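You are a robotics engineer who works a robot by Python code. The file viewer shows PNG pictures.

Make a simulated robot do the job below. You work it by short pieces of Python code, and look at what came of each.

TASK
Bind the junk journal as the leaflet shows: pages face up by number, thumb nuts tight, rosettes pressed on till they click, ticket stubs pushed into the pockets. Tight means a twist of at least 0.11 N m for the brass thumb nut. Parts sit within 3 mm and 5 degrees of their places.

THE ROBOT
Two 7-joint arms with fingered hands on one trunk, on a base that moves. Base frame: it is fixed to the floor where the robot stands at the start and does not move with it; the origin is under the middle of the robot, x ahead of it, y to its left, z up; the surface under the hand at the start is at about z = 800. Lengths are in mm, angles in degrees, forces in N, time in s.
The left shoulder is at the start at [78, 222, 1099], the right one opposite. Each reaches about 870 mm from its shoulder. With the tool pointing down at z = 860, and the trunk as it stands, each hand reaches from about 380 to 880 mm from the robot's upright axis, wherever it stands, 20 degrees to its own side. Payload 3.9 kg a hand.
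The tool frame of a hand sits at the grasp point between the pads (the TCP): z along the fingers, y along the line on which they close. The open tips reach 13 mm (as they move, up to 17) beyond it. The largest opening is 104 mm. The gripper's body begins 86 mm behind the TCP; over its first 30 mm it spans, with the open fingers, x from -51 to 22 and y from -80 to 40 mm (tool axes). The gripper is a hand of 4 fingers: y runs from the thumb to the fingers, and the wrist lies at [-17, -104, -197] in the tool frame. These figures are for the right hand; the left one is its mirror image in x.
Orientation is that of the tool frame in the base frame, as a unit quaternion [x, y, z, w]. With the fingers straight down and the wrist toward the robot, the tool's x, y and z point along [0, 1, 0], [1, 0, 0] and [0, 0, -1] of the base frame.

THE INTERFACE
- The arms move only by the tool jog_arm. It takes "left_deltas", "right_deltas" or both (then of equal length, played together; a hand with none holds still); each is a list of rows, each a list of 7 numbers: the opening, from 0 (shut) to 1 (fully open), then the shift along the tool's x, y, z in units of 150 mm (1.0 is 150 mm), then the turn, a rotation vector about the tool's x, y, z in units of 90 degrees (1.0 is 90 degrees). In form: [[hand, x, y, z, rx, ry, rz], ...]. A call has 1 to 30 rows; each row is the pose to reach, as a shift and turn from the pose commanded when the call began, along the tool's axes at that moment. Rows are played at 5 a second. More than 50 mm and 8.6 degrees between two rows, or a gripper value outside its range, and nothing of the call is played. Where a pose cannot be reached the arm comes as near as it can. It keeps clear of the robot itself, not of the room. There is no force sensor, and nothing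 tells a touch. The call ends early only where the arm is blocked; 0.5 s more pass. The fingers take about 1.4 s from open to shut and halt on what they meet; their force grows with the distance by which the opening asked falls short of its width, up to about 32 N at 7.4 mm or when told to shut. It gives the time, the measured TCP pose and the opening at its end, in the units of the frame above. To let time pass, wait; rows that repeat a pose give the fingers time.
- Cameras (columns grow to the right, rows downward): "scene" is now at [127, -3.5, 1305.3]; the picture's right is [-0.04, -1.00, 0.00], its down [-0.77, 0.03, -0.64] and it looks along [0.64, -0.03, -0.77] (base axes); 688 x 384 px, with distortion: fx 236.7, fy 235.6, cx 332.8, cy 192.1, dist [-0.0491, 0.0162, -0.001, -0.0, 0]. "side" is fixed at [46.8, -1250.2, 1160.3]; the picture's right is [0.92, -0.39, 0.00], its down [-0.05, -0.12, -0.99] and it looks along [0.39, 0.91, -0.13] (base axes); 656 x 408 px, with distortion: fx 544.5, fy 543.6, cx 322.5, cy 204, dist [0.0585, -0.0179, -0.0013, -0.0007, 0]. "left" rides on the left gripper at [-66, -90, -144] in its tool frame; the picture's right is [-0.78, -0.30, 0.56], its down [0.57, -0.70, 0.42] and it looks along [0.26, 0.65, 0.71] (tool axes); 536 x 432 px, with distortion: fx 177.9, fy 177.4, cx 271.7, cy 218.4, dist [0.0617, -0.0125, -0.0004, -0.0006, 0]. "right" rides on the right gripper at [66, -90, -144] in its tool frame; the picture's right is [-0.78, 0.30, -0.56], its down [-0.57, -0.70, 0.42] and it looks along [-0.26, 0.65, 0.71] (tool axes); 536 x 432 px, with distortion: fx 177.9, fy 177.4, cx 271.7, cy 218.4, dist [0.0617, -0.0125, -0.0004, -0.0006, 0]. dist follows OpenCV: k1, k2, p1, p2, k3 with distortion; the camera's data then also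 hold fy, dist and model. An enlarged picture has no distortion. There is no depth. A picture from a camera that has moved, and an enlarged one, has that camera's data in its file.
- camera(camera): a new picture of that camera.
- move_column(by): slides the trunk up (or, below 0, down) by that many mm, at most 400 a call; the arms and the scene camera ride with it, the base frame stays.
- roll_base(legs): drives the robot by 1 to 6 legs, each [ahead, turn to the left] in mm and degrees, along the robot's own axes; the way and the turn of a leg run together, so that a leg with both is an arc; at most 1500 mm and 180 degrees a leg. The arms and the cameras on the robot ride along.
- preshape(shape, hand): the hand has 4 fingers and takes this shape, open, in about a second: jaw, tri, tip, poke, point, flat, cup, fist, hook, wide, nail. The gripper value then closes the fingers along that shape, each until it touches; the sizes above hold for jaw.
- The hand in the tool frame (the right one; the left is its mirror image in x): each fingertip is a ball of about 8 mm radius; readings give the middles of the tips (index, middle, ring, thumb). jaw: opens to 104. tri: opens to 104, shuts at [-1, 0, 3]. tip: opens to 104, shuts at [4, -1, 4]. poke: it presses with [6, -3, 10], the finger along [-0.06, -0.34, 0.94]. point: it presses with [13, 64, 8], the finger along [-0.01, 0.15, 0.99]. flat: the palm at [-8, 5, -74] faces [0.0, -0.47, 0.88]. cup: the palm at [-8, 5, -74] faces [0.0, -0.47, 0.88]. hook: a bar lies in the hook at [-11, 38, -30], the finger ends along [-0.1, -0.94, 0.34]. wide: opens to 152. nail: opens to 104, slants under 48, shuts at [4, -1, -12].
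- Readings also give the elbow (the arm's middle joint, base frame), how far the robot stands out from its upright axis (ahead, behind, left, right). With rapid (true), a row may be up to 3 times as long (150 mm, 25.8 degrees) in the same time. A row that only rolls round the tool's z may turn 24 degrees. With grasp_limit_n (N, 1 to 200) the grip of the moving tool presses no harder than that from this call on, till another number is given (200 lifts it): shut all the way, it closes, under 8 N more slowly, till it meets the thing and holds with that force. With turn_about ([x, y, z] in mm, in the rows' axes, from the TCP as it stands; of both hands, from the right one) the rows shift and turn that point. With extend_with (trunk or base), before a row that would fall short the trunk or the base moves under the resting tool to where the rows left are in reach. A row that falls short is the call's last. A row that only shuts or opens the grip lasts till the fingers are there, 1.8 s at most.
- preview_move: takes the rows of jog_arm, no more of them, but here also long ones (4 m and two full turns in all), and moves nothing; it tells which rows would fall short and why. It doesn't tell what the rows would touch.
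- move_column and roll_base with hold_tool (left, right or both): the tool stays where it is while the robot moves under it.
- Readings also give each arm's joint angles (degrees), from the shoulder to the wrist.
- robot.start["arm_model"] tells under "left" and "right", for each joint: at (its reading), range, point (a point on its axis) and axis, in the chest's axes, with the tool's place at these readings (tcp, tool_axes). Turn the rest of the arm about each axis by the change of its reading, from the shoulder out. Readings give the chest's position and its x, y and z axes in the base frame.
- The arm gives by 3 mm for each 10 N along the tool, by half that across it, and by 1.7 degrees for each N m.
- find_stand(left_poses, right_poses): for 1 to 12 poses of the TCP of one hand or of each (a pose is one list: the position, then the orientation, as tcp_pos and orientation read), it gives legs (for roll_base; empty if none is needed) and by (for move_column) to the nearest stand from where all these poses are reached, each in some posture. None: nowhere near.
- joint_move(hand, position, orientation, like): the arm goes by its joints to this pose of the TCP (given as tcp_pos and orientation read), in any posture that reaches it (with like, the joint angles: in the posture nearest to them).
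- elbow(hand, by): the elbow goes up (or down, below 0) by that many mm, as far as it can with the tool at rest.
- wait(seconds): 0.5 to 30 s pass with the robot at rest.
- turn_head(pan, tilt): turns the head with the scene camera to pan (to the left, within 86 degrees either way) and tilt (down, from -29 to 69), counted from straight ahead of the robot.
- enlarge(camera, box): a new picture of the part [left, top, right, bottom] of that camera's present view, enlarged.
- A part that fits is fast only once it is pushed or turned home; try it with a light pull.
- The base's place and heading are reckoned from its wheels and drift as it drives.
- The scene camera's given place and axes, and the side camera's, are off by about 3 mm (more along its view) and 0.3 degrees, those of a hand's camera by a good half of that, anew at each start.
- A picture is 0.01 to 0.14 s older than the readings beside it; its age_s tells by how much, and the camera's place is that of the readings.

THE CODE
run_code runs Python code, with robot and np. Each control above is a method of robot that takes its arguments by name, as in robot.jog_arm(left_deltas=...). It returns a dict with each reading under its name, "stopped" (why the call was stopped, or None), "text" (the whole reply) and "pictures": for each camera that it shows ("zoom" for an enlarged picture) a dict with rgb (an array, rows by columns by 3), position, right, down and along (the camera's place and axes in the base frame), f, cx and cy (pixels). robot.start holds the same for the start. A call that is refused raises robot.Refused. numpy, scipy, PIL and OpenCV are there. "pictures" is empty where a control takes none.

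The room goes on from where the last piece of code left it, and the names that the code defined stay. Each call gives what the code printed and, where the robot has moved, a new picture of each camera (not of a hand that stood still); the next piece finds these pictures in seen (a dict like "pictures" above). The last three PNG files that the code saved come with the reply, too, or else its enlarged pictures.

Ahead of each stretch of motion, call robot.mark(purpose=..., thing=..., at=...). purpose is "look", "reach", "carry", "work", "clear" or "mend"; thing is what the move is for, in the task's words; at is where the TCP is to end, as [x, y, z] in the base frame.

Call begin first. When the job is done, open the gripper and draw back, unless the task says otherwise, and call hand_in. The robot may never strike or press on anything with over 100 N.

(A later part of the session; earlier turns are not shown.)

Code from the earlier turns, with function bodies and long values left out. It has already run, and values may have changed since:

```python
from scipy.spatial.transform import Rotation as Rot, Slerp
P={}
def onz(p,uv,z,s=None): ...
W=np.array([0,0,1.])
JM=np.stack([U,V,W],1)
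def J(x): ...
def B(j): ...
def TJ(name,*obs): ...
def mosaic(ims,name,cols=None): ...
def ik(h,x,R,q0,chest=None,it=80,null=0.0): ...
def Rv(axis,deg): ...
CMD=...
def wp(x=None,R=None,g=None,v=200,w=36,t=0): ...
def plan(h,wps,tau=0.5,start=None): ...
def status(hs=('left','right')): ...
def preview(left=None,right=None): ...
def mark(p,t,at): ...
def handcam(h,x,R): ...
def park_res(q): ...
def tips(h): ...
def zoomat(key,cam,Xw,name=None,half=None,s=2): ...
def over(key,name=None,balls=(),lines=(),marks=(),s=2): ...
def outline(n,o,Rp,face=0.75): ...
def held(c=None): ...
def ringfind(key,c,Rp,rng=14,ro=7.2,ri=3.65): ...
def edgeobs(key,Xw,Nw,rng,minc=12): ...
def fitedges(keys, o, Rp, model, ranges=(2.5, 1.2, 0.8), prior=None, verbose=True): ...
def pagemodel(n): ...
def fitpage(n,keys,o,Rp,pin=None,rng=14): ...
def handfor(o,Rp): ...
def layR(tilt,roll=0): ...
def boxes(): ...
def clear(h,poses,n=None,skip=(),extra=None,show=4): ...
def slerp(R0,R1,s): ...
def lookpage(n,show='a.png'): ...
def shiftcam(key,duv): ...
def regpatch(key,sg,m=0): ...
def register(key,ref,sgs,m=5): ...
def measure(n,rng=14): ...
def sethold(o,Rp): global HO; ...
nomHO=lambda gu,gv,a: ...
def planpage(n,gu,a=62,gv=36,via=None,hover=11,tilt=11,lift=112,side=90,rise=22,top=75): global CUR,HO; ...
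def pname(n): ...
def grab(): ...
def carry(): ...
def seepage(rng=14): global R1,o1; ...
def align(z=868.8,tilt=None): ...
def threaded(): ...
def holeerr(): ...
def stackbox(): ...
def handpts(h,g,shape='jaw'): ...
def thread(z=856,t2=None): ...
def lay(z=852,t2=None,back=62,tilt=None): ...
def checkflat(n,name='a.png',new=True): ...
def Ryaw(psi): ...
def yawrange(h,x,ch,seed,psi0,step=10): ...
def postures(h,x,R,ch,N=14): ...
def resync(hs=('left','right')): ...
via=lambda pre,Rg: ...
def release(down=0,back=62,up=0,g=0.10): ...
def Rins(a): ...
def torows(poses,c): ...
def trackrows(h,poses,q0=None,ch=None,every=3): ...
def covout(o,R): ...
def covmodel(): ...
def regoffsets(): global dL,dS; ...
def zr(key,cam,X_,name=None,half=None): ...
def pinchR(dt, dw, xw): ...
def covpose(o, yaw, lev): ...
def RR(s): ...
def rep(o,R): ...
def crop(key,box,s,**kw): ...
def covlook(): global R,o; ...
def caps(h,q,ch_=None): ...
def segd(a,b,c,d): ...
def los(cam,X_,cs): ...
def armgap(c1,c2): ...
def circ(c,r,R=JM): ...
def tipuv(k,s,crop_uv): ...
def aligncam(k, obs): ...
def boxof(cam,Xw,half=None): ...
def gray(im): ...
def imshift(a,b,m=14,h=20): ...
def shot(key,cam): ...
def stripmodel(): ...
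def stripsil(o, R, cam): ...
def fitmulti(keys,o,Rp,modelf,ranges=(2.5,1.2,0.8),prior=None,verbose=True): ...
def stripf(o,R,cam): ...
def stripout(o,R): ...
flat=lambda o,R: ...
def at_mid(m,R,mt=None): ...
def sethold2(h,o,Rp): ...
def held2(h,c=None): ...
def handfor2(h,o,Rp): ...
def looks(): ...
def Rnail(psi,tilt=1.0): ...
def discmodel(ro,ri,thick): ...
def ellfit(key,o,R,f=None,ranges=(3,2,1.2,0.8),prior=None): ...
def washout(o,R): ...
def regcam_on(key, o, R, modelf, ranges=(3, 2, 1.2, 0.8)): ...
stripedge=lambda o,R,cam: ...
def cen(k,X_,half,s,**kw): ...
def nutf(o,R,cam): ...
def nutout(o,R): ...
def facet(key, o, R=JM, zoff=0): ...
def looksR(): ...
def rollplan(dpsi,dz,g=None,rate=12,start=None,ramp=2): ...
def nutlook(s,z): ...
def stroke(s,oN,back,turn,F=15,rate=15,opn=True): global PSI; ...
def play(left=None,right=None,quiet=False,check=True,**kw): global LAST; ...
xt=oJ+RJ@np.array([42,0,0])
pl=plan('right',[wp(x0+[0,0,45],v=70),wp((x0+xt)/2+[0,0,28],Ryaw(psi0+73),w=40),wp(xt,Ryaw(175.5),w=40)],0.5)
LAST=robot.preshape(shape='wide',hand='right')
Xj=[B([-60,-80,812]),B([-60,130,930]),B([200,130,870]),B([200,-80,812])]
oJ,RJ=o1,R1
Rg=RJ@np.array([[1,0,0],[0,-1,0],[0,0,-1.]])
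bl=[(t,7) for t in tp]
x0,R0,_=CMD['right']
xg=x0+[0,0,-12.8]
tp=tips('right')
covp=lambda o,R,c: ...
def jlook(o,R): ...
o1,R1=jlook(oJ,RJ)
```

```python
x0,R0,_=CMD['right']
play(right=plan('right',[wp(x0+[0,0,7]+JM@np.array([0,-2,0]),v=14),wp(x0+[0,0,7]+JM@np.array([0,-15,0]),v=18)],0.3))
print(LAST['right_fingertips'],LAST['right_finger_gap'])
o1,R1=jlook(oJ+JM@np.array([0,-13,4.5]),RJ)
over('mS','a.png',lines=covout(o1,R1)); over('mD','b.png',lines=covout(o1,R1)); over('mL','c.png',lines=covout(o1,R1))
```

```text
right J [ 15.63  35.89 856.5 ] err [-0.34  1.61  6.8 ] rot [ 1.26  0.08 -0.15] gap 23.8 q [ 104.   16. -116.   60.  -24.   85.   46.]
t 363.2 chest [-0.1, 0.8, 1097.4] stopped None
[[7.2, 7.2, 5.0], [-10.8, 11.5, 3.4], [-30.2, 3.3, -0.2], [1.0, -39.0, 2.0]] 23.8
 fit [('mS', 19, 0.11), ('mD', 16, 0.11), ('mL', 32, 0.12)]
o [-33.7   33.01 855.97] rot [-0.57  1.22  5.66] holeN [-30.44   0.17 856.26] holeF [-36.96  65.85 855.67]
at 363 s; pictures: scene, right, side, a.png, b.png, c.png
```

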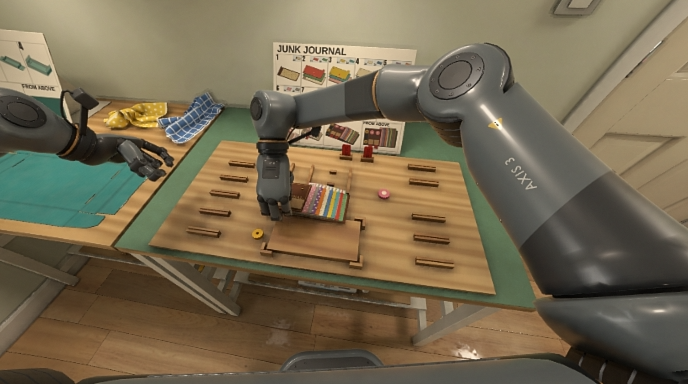

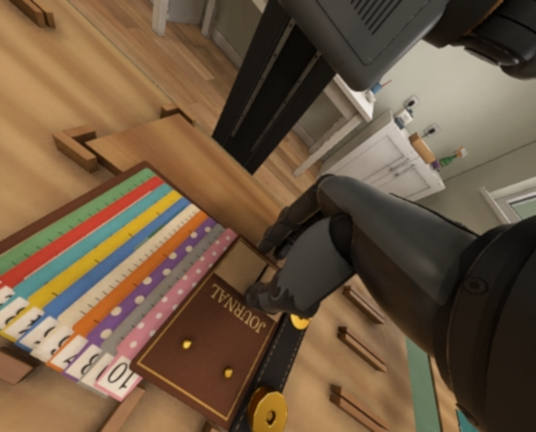

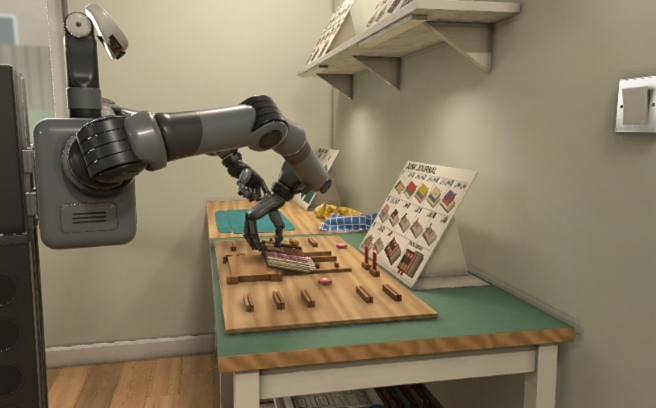

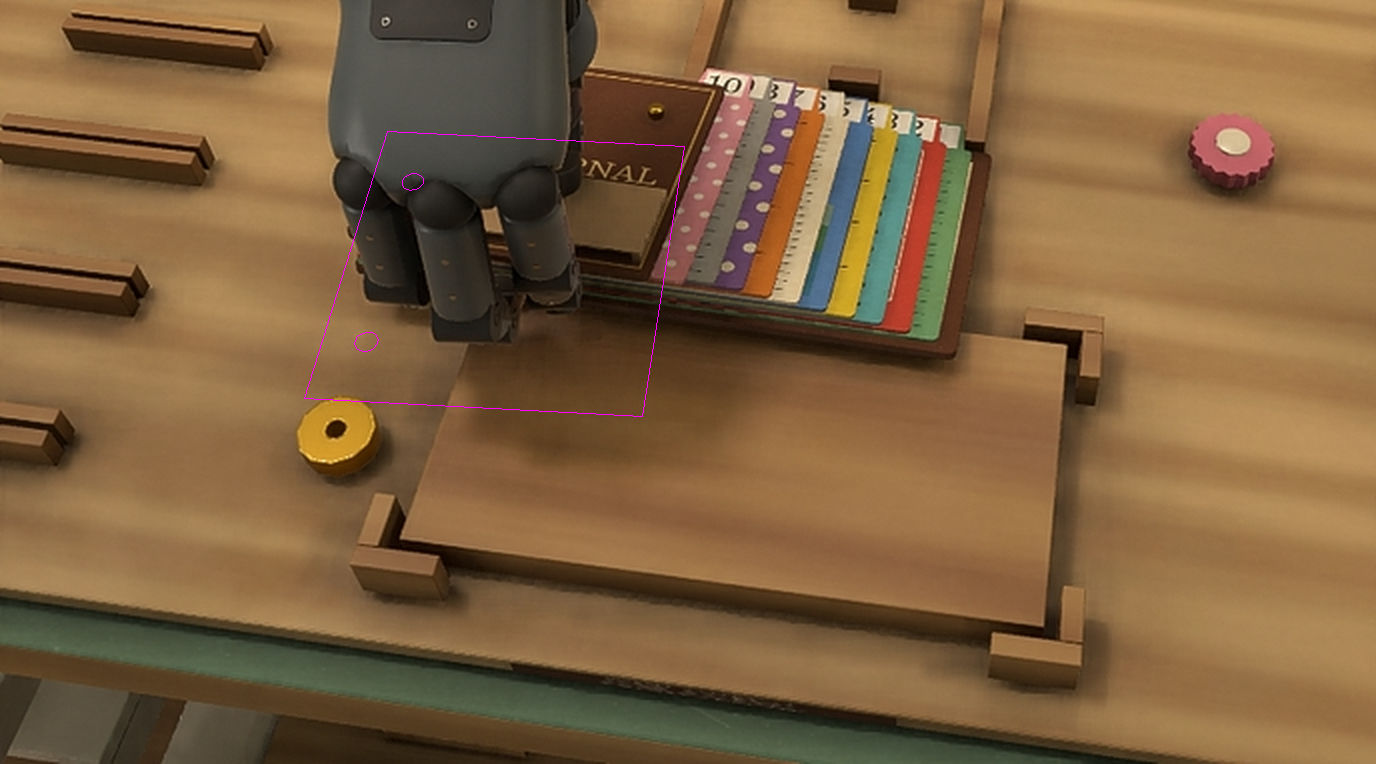

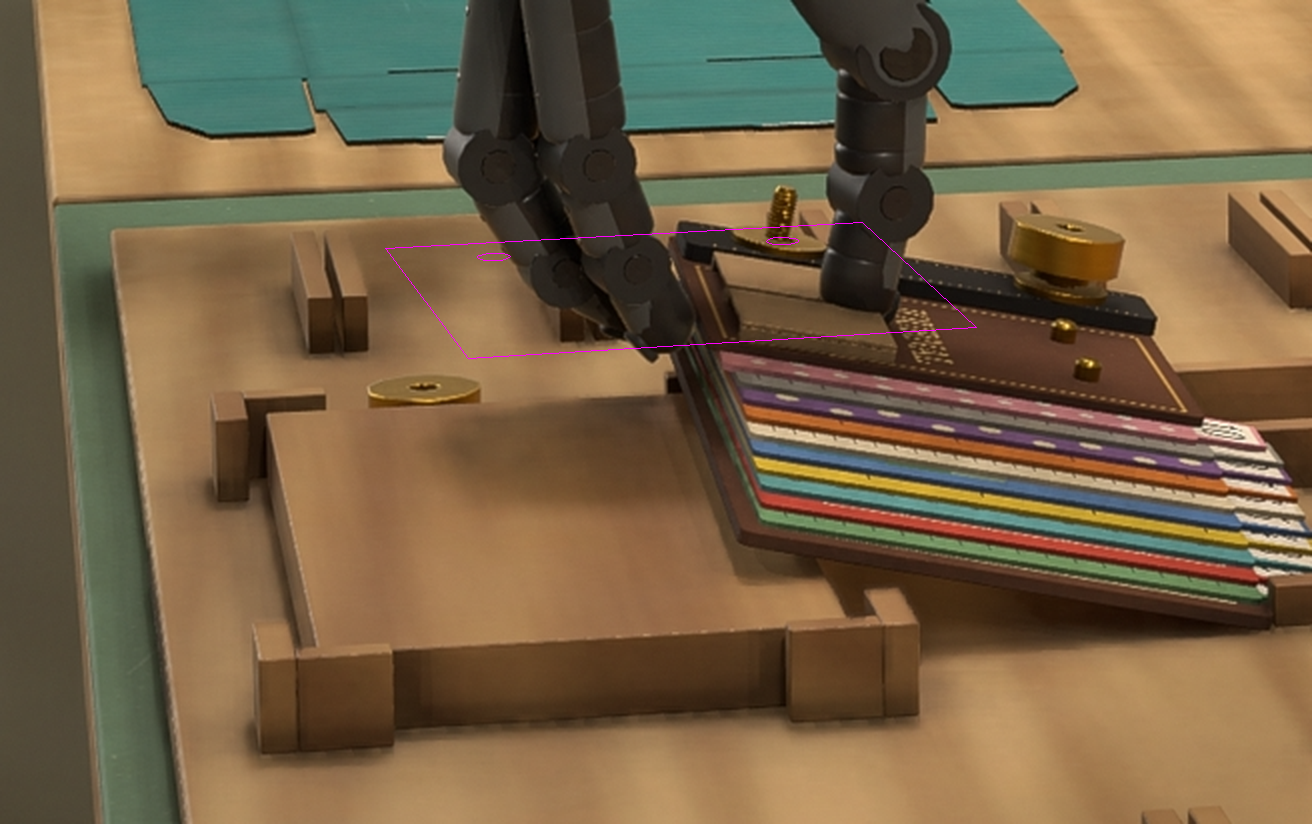

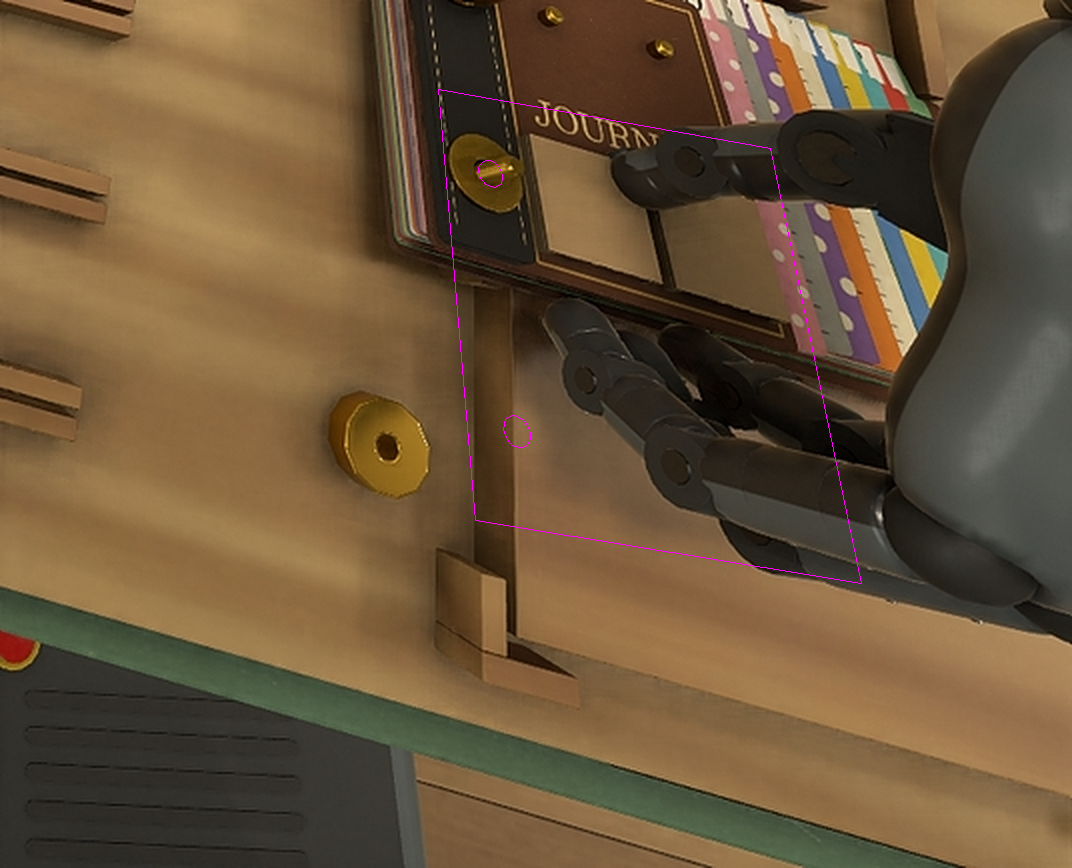

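```python
x0,R0,_=CMD['right']
mark('mend','journal',x0+[0,0,60])
play(right=[(x0+[0,0,3],R0,0.42),(x0+[0,0,7],R0,0.42),(x0+[0,0,14],R0,0.42)]+plan('right',[wp(x0+[0,0,60],v=80)],0.2,start=[x0+[0,0,14],R0,0.42]))
zr('mS','scene',[B([-50,10,825]),B([-50,170,860]),B([210,170,840]),B([210,10,825])],'a.png'); zoomat('mD','side',[B([-20,20,825]),B([0,170,885]),B([200,175,812]),B([200,20,812])],'b.png'); zoomat('mL','left',[B([-50,25,825]),B([-50,170,812]),B([100,170,850]),B([100,25,860])],'c.png')
```

```text
right J [ 17.18  34.66 908.6 ] err [ 1.22  0.39 -1.1 ] rot [-0.04  0.04  0.02] gap 64.3 q [ 108.   20. -113.   62.  -22.   90.   48.]
t 365.1 chest [0.1, -0.2, 1096.9] stopped None
at 365 s; pictures: scene, right, side, a.png, b.png, c.png
```

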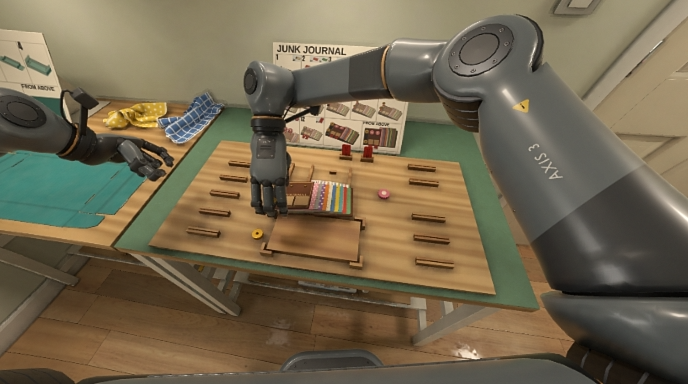

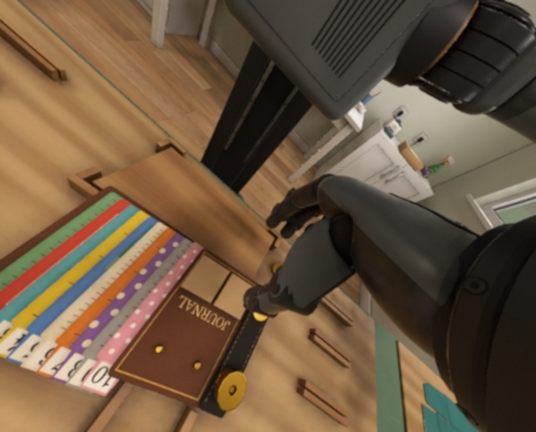

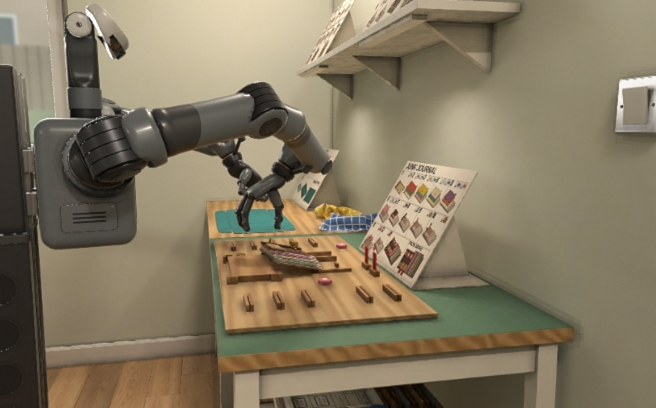

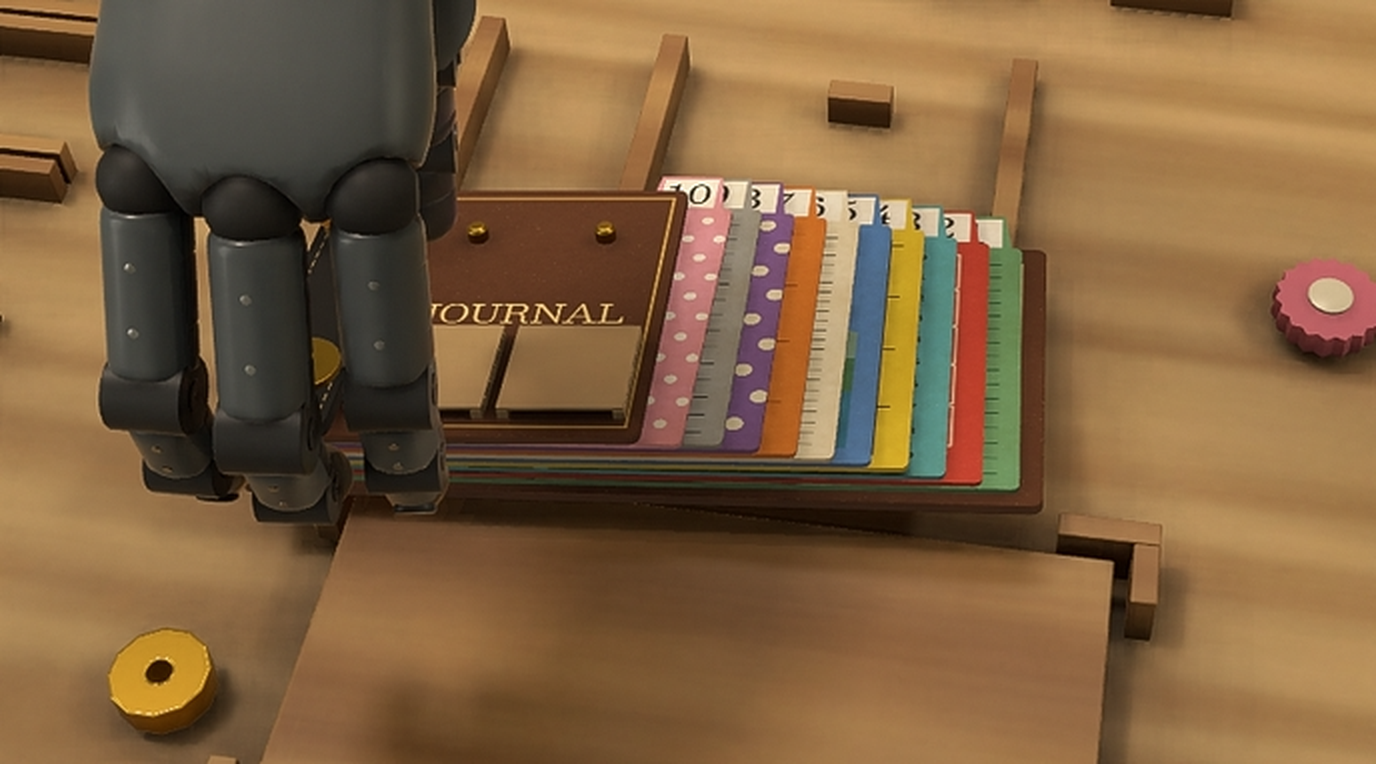

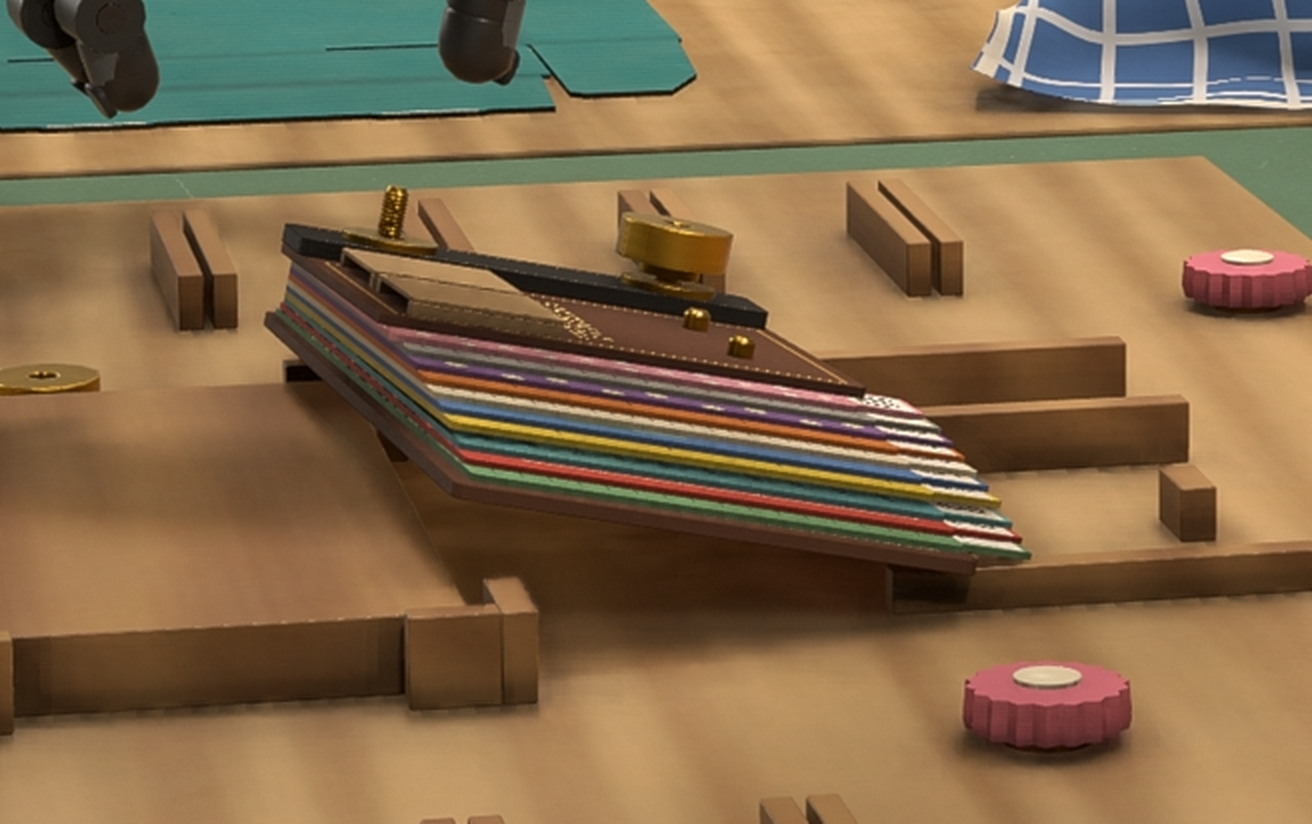

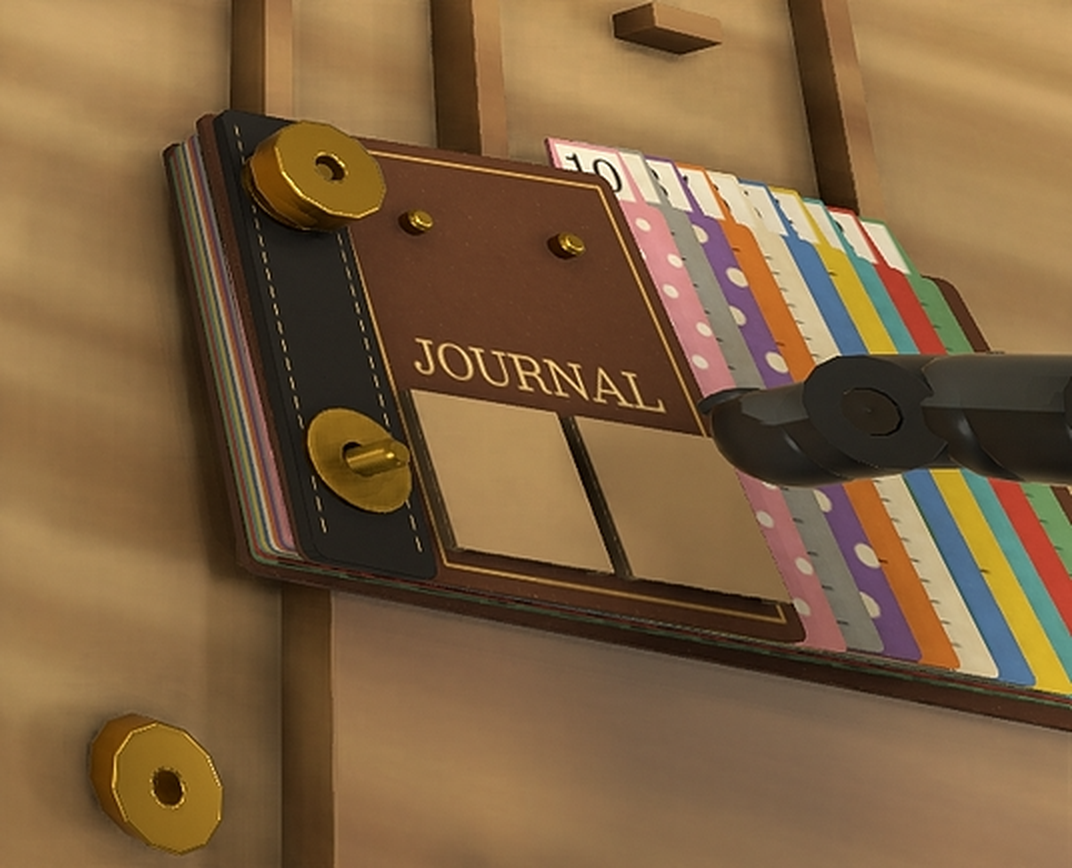

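```python
a=TJ('near tip',(P['mD'],(396,187)),(P['mL'],(402,455)))
n_=TJ('nut',(P['mD'],(679,226)),(P['mL'],(330,166)))
b=TJ('board NR top',(P['mS'],(1044,504)),(P['mD'],(455,484)))
c=TJ('board FR top',(P['mS'],(1046,252)),(P['mD'],(978,562)))
t1=TJ('tab1 FR',(P['mS'],(1007,217)),(P['mD'],(1030,553)))
s1=TJ('stud1',(P['mS'],(478,228)),(P['mD'],(697,311)),(P['mL'],(421,218)))
s2=TJ('stud2',(P['mS'],(606,227)),(P['mD'],(741,338)),(P['mL'],(572,243)))
def kabsch(A,Bq):
    A=np.array(A,float);Bq=np.array(Bq,float); R,_=Rot.align_vectors(Bq-Bq.mean(0),A-A.mean(0)); R=R.as_matrix(); o=Bq.mean(0)-R@A.mean(0); return o,R,np.linalg.norm(o+A@R.T-Bq,axis=1)
oJ,RJ,e=kabsch([[0,-33,16.9],[0,33,19],[196.5,-55,-16.9],[196.5,55,-16.9],[33.7,31,3.8],[71,31,3.8]],[B(x) for x in (a,n_,b,c,s1,s2)]); rep(oJ,RJ); print(e)
def boardout(o,R): return [o+np.array([[-13.5,-55,z],[196.5,-55,z],[196.5,55,z],[-13.5,55,z],[-13.5,-55,z]])@R.T for z in (-16.9,-19.9)]
print('board bottom corners',J(boardout(oJ,RJ)[1][:4]))
on=B(n_); 
on,Rn=fitmulti(['mL','mD'],on,RJ@Rv(W,facet('mL',on,RJ)[0]),nutf,ranges=(2,1.2,0.6),prior=lambda o_,R_: (R_[:,2]-RJ[:,2])*200); print('nut',J(on),(on-oJ)@RJ,np.degrees(Rot.from_matrix(RJ.T@Rn).as_rotvec()))
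mosaic([over(k,s=1,lines=boardout(oJ,RJ)+covout(oJ,RJ)+nutout(on,Rn)) for k in ('mS','mD','mL')],'a.png',2)
TJ('rail150 far top',(P['mS'],(1024,60)),(P['mL'],(815,0))) if False else None
print('rail150',J(onz(P['mS'],(1011,61),820.5)),J(onz(P['mS'],(1038,61),820.5)),J(onz(P['mS'],(996,214),820.5)),J(onz(P['mS'],(1021,214),820.5)))
```

```text
near tip J [-25.26  62.51 867.82] B [484.3  129.67 867.82] [0.86 0.86]
nut J [-29.87 128.26 855.07] B [549.75 121.88 855.07] [0.47 0.47]
board NR top J [173.42  50.55 848.78] B [435.33 -63.25 848.78] [0.34 0.34]
board FR top J [165.86 156.66 824.97] B [540.97 -75.71 824.97] [0.14 0.14]
tab1 FR J [153.05 170.36 822.93] B [556.83 -65.68 822.93] [0.03 0.03]
stud1 J [  4.24 126.73 842.37] B [541.86  88.66 842.37] [0.47 0.59 0.79]
stud2 J [ 41.06 130.28 844.33] B [538.45  51.83 844.33] [0.6  0.44 0.94]
o [-26.91  92.27 843.95] rot [-12.44  -3.2    4.17] holeN [-24.72  60.13 851.11] holeF [-29.09 124.41 836.78]
[1.36 0.53 0.1  1.01 0.85 1.52]
board bottom corners [[-35.45  33.41 835.85]
 [173.66  49.83 845.83]
 [166.39 156.96 821.95]
 [-42.73 140.54 811.96]]
 fit [('mL', 50, 0.12), ('mD', 20, 0.04)]
nut [-30.   127.5  855.26] [ 0.21 32.06 18.73] [-0.   -0.   30.12]
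rail150 [147.37 239.58 820.5 ] [155.92 240.82 820.5 ] [149.55 173.32 820.5 ] [156.99 174.4  820.5 ]
at 365 s; pictures: a.png
```

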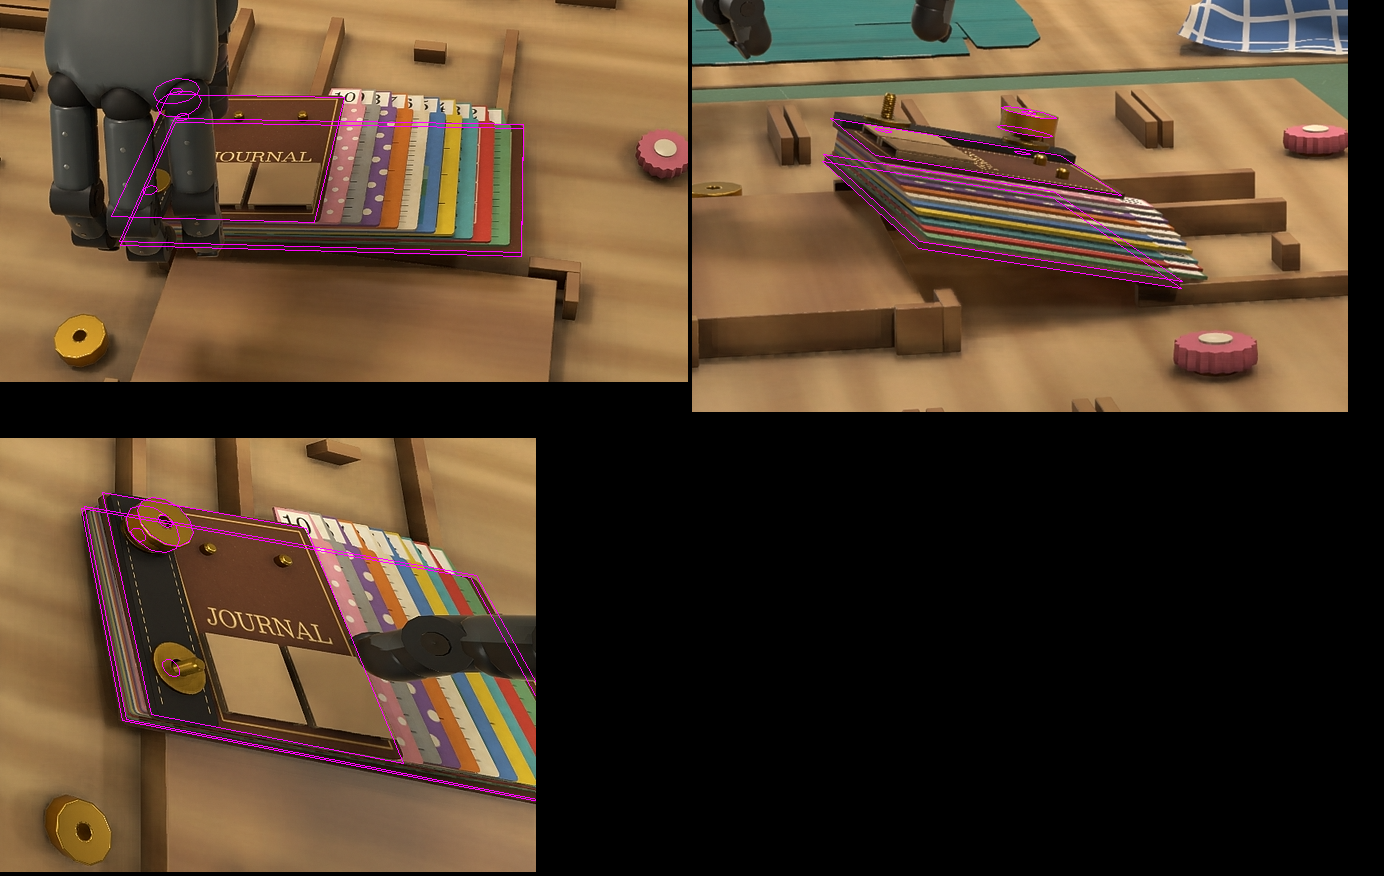

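```python
ch=np.array(LAST['chest position'])
def toolon(Rj,ang):
    y=Rj@np.array([np.cos(np.radians(ang)),np.sin(np.radians(ang)),0]); z=-Rj[:,2]; return np.stack([np.cross(y,z),y,z],1)
RgL=toolon(RJ,-30); NT=np.array([1.8,-1.0,-1.2]); xgL=on-RgL@NT; xhL=xgL-RgL[:,2]*26
x0,R0,_=CMD['left']
wl=[]
for s,ps in ((0.3,80),(0.6,135),(0.85,190)):
    wl.append(wp(x0+(xhL+[0,0,45]-x0)*s,Ryaw(ps),0.6 if s<0.5 else 0.42,w=41))
wl+=[wp(xhL+[0,0,30],RgL,w=41),wp(xhL,v=50)]
plL=plan('left',wl,0.5,start=[x0,R0,1.0])
Rp=Rv(JM[:,0],4)@Ryaw(-8); TP=np.array([6,-3,3.0])   # ball centre of the poking finger
xhR=B([135,188,850])-Rp@TP
x0,R0,_=CMD['right']
wr=[wp(x0+(xhR+[0,0,45]-x0)*s,Ryaw(175.5+176.5*s),w=41) for s in (0.33,0.66)]+[wp(xhR+[0,0,40],Rp,w=41),wp(xhR,v=60)]
plR=plan('right',wr,0.5,start=[x0,R0,1.0])
print(len(plL),len(plR))
r=preview(right=plR); trackrows('right',plR,every=6); trackrows('left',plL,every=6)
r=preview(left=plL,right=plR)
qL=np.array(LAST['left_joint angles'],float); qR=np.array(LAST['right_joint angles'],float); gaps=[]
for i in range(len(plL)):
    qL=ik('left',plL[i][0],plL[i][1],qL,ch,it=14,null=0.15)[0]; j=min(i,len(plR)-1); qR=ik('right',plR[j][0],plR[j][1],qR,ch,it=14,null=0.15)[0]; gaps.append(round(armgap(caps('left',qL),caps('right',qR))))
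print(gaps)
```

```text
33 28
28 rows: every row is in reach
right fingertips at the last pose, as now bent (base frame): [[622.0, -54.0, 852.0], [619.0, -75.0, 852.0], [615.0, -97.0, 857.0], [540.0, -53.0, 848.0]]
0 [ 107.   19. -110.   61.  -25.   92.   48.] 0.0 [ 297.    8. 1188.]
6 [ 109.   12. -111.   51.  -46.  109.    8.] 0.0 [ 263.   -5. 1185.]
12 [ 116.   19. -113.   68.  -67.   99.  -32.] 0.0 [ 285.  -12. 1232.]
18 [ 117.   36. -110.   91.  -95.   79.  -62.] 0.0 [ 368.   -4. 1257.]
24 [ 106.   52. -104.  102. -115.   61.  -89.] 0.0 [ 455.    3. 1225.]
27 [ 102.   51. -102.  102. -119.   61.  -88.] 0.0 [ 456.    9. 1207.]
0 [  90.  112. -104.  104.  -57.   48. -145.] 0.0 [-313. -388. 1196.]
6 [  91.   92.  -86.  112. -102.   86.  -73.] 0.0 [-310. -285. 1201.]
12 [ 104.   61. -104.   87.  -85.  108.  -31.] 0.0 [-231. -151. 1222.]
18 [ 104.   47. -113.   64.  -54.  110.    5.] 0.0 [-183. -106. 1206.]
24 [  95.   46. -107.   55.  -34.  104.   47.] 0.0 [-188.  -97. 1164.]
30 [  85.   46. -100.   53.  -29.   95.   71.] 0.0 [-201. -101. 1122.]
32 [ 84.  45. -98.  52. -30.  95.  71.] 0.0 [-201. -100. 1115.]
33 rows: every row is in reach
left fingertips at the last pose, as now bent (base frame): [[535.0, 111.0, 897.0], [573.0, 120.0, 923.0], [592.0, 112.0, 927.0], [569.0, 144.0, 889.0]]
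right fingertips at the last pose, as now bent (base frame): [[622.0, -54.0, 852.0], [619.0, -75.0, 852.0], [615.0, -97.0, 857.0], [540.0, -53.0, 848.0]]
[192, 173, 142, 108, 75, 44, 15, -7, -13, -33, -50, -50, -34, -15, 3, 1, 6, 13, 24, 33, 40, 48, 57, 60, 61, 63, 66, 70, 70, 70, 71, 71, 72]
at 365 s; pictures: scene, side
```

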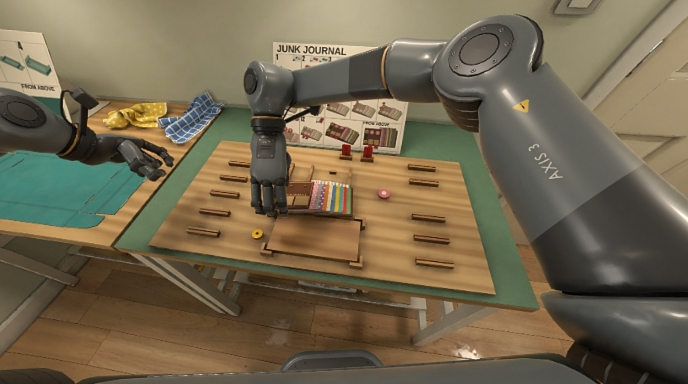

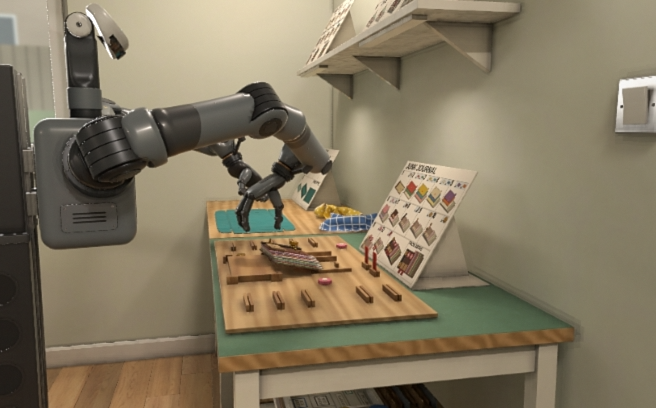

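```python
mark('mend','journal',xhR-[0,0,28])
LAST=robot.preshape(shape='poke',hand='right'); CMD['right'][2]=1.0; print(LAST['right_fingertips'])
play(right=plR); print(LAST['right_fingertips'],J(tips('right')))
zoomat('mD','side',[B([0,40,825]),B([0,200,900]),B([200,200,812]),B([200,40,812])]); zr('mS','scene',[B([-50,10,825]),B([-50,190,860]),B([210,190,840]),B([210,10,825])])
bl=[(t,7) for t in tips('right')]
over('mD','a.png',balls=bl,lines=boardout(oJ,RJ)); over('mS','b.png',balls=bl,lines=boardout(oJ,RJ)+covout(oJ,RJ)+nutout(on,Rn))
qR=np.array(LAST['right_joint angles'],float); qL=np.array(LAST['left_joint angles'],float); gaps=[]
for i in range(len(plL)):
    qL=ik('left',plL[i][0],plL[i][1],qL,ch,it=14,null=0.15)[0]; gaps.append(round(armgap(caps('left',qL),caps('right',qR))))
print(gaps)
```

```text
[[6.5, -5.2, 0.4], [-11.4, -2.7, -44.1], [-29.9, -7.4, -51.5], [18.3, 0.9, -34.0]]
right J [141.58 192.67 853.8 ] err [0.73 1.6  0.58] rot [ 0.1  -0.17  0.2 ] gap 0.0 q [ 121.   42. -125.  100. -108.   47.  -80.]
t 372.9 chest [-0.1, -0.2, 1096.5] stopped None
[[6.1, -10.7, -1.6], [-10.8, -4.2, -46.1], [-29.9, -7.3, -54.1], [18.5, -2.2, -35.4]] [[136.05 181.58 854.59]
 [152.46 185.76 899.55]
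 [171.67 183.1  907.43]
 [123.12 186.98 888.83]]
[294, 285, 269, 245, 222, 200, 181, 164, 153, 136, 127, 123, 121, 118, 116, 112, 109, 106, 100, 90, 81, 73, 67, 64, 63, 64, 67, 71, 71, 71, 72, 72, 73]
at 373 s; pictures: scene, right, side, a.png, b.png
```

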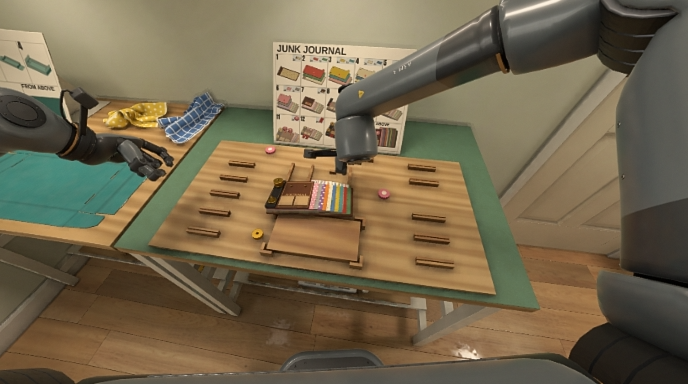

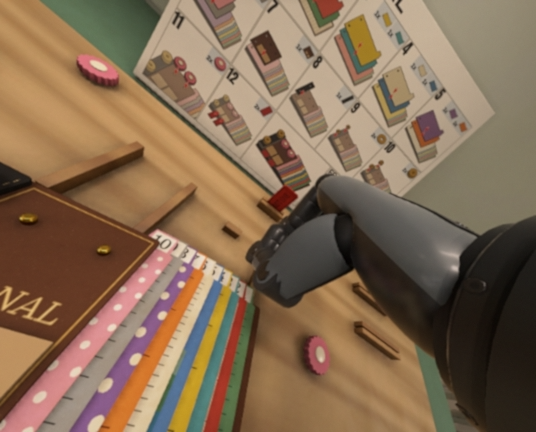

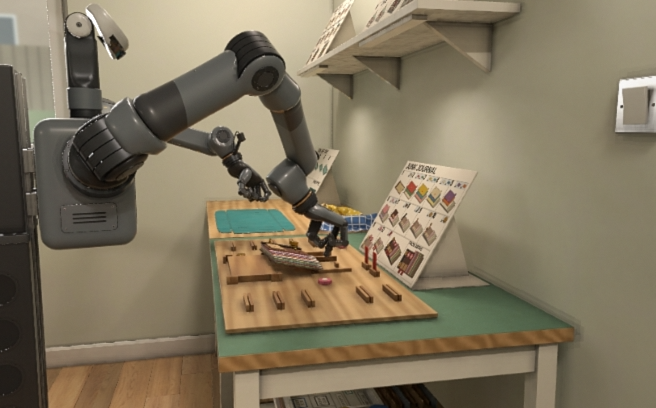

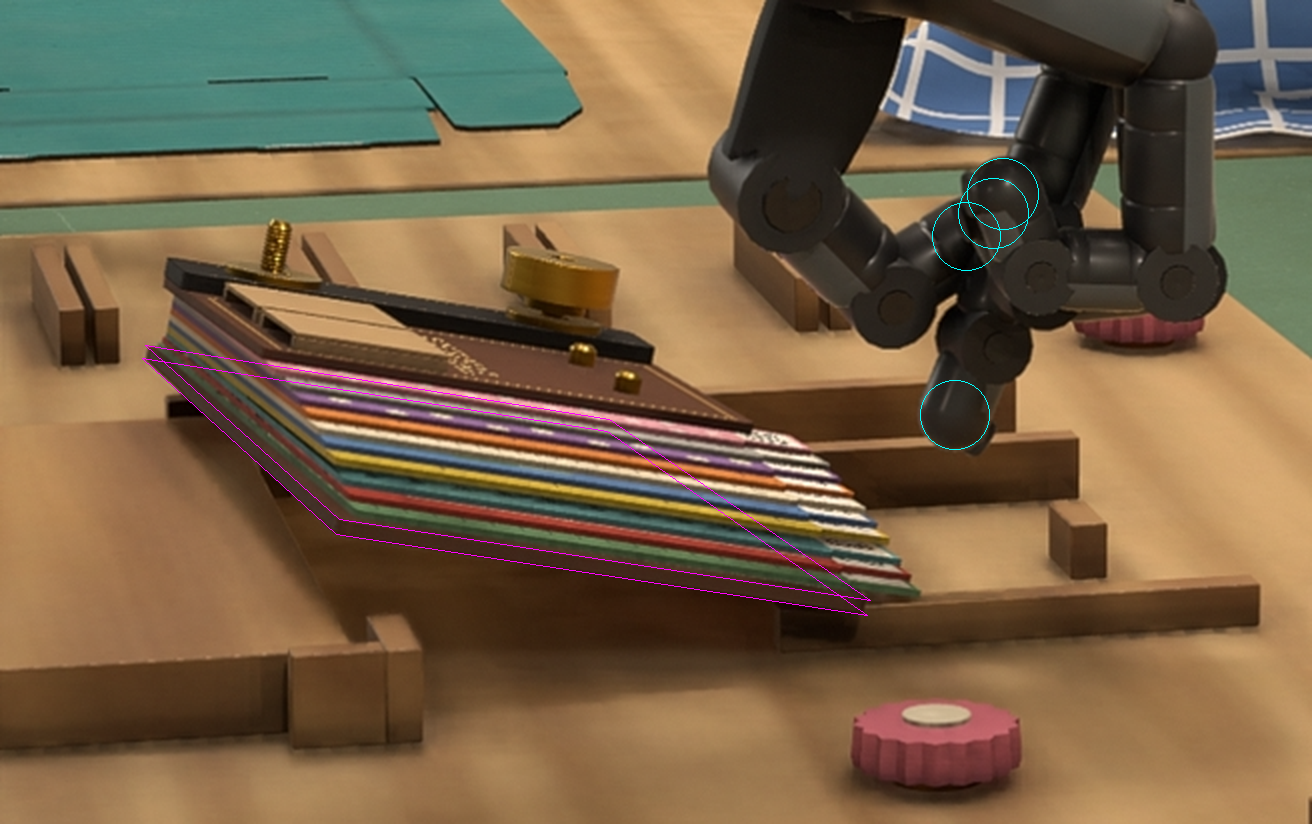

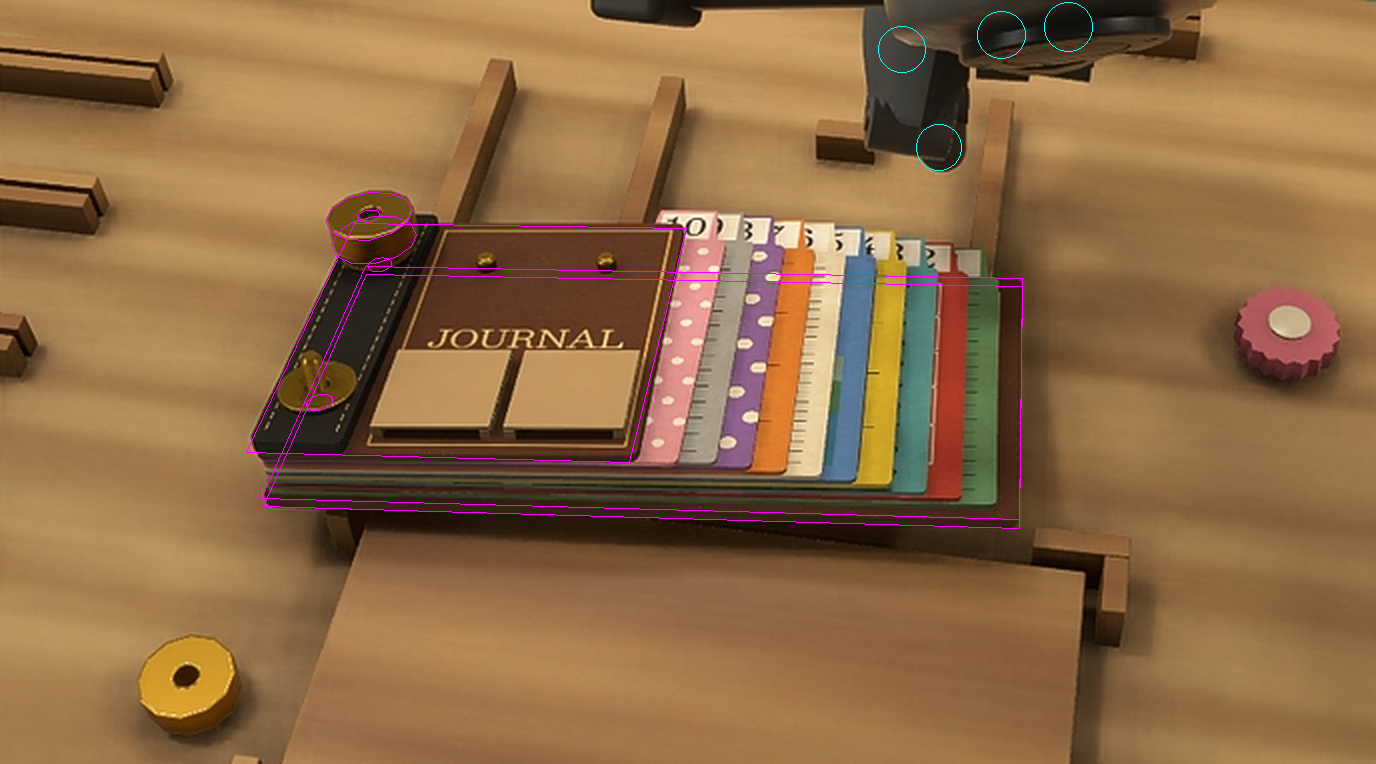

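```python
mark('mend','journal',xgL)
LAST=robot.preshape(shape='tri',hand='left'); CMD['left'][2]=1.0
play(left=plL,grasp_limit_n=25); print(LAST['left_fingertips'])
tp=tips('left'); bl=[(tp[i],7) for i in (0,1,3)]
zoomat('hL','left',on); zoomat('mD','side',[on+[0,0,50],on-[0,0,40],B([0,190,850]),B([0,50,850])]); zr('mS','scene',[B([-80,60,825]),B([-80,170,900]),B([60,170,900]),B([60,60,825])])
over('hL','a.png',balls=bl,lines=nutout(on,Rn)); over('mD','b.png',balls=bl,lines=nutout(on,Rn)); over('mS','c.png',balls=bl,lines=nutout(on,Rn))
```

```text
left J [-31.66 131.12 879.5 ] err [-0.19  0.34 -0.38] rot [ 0.11 -0.17  0.05] gap 44.1 q [  88.   45. -108.   54.  -23.   93.   68.]
t 381.4 chest [0.4, -0.3, 1098.7] stopped None
[[-8.6, 30.7, 4.0], [10.9, 28.9, 4.4], [29.5, -6.9, -53.4], [-0.1, -31.1, 2.9]]
at 381 s; pictures: scene, left, side, a.png, b.png, c.png
```

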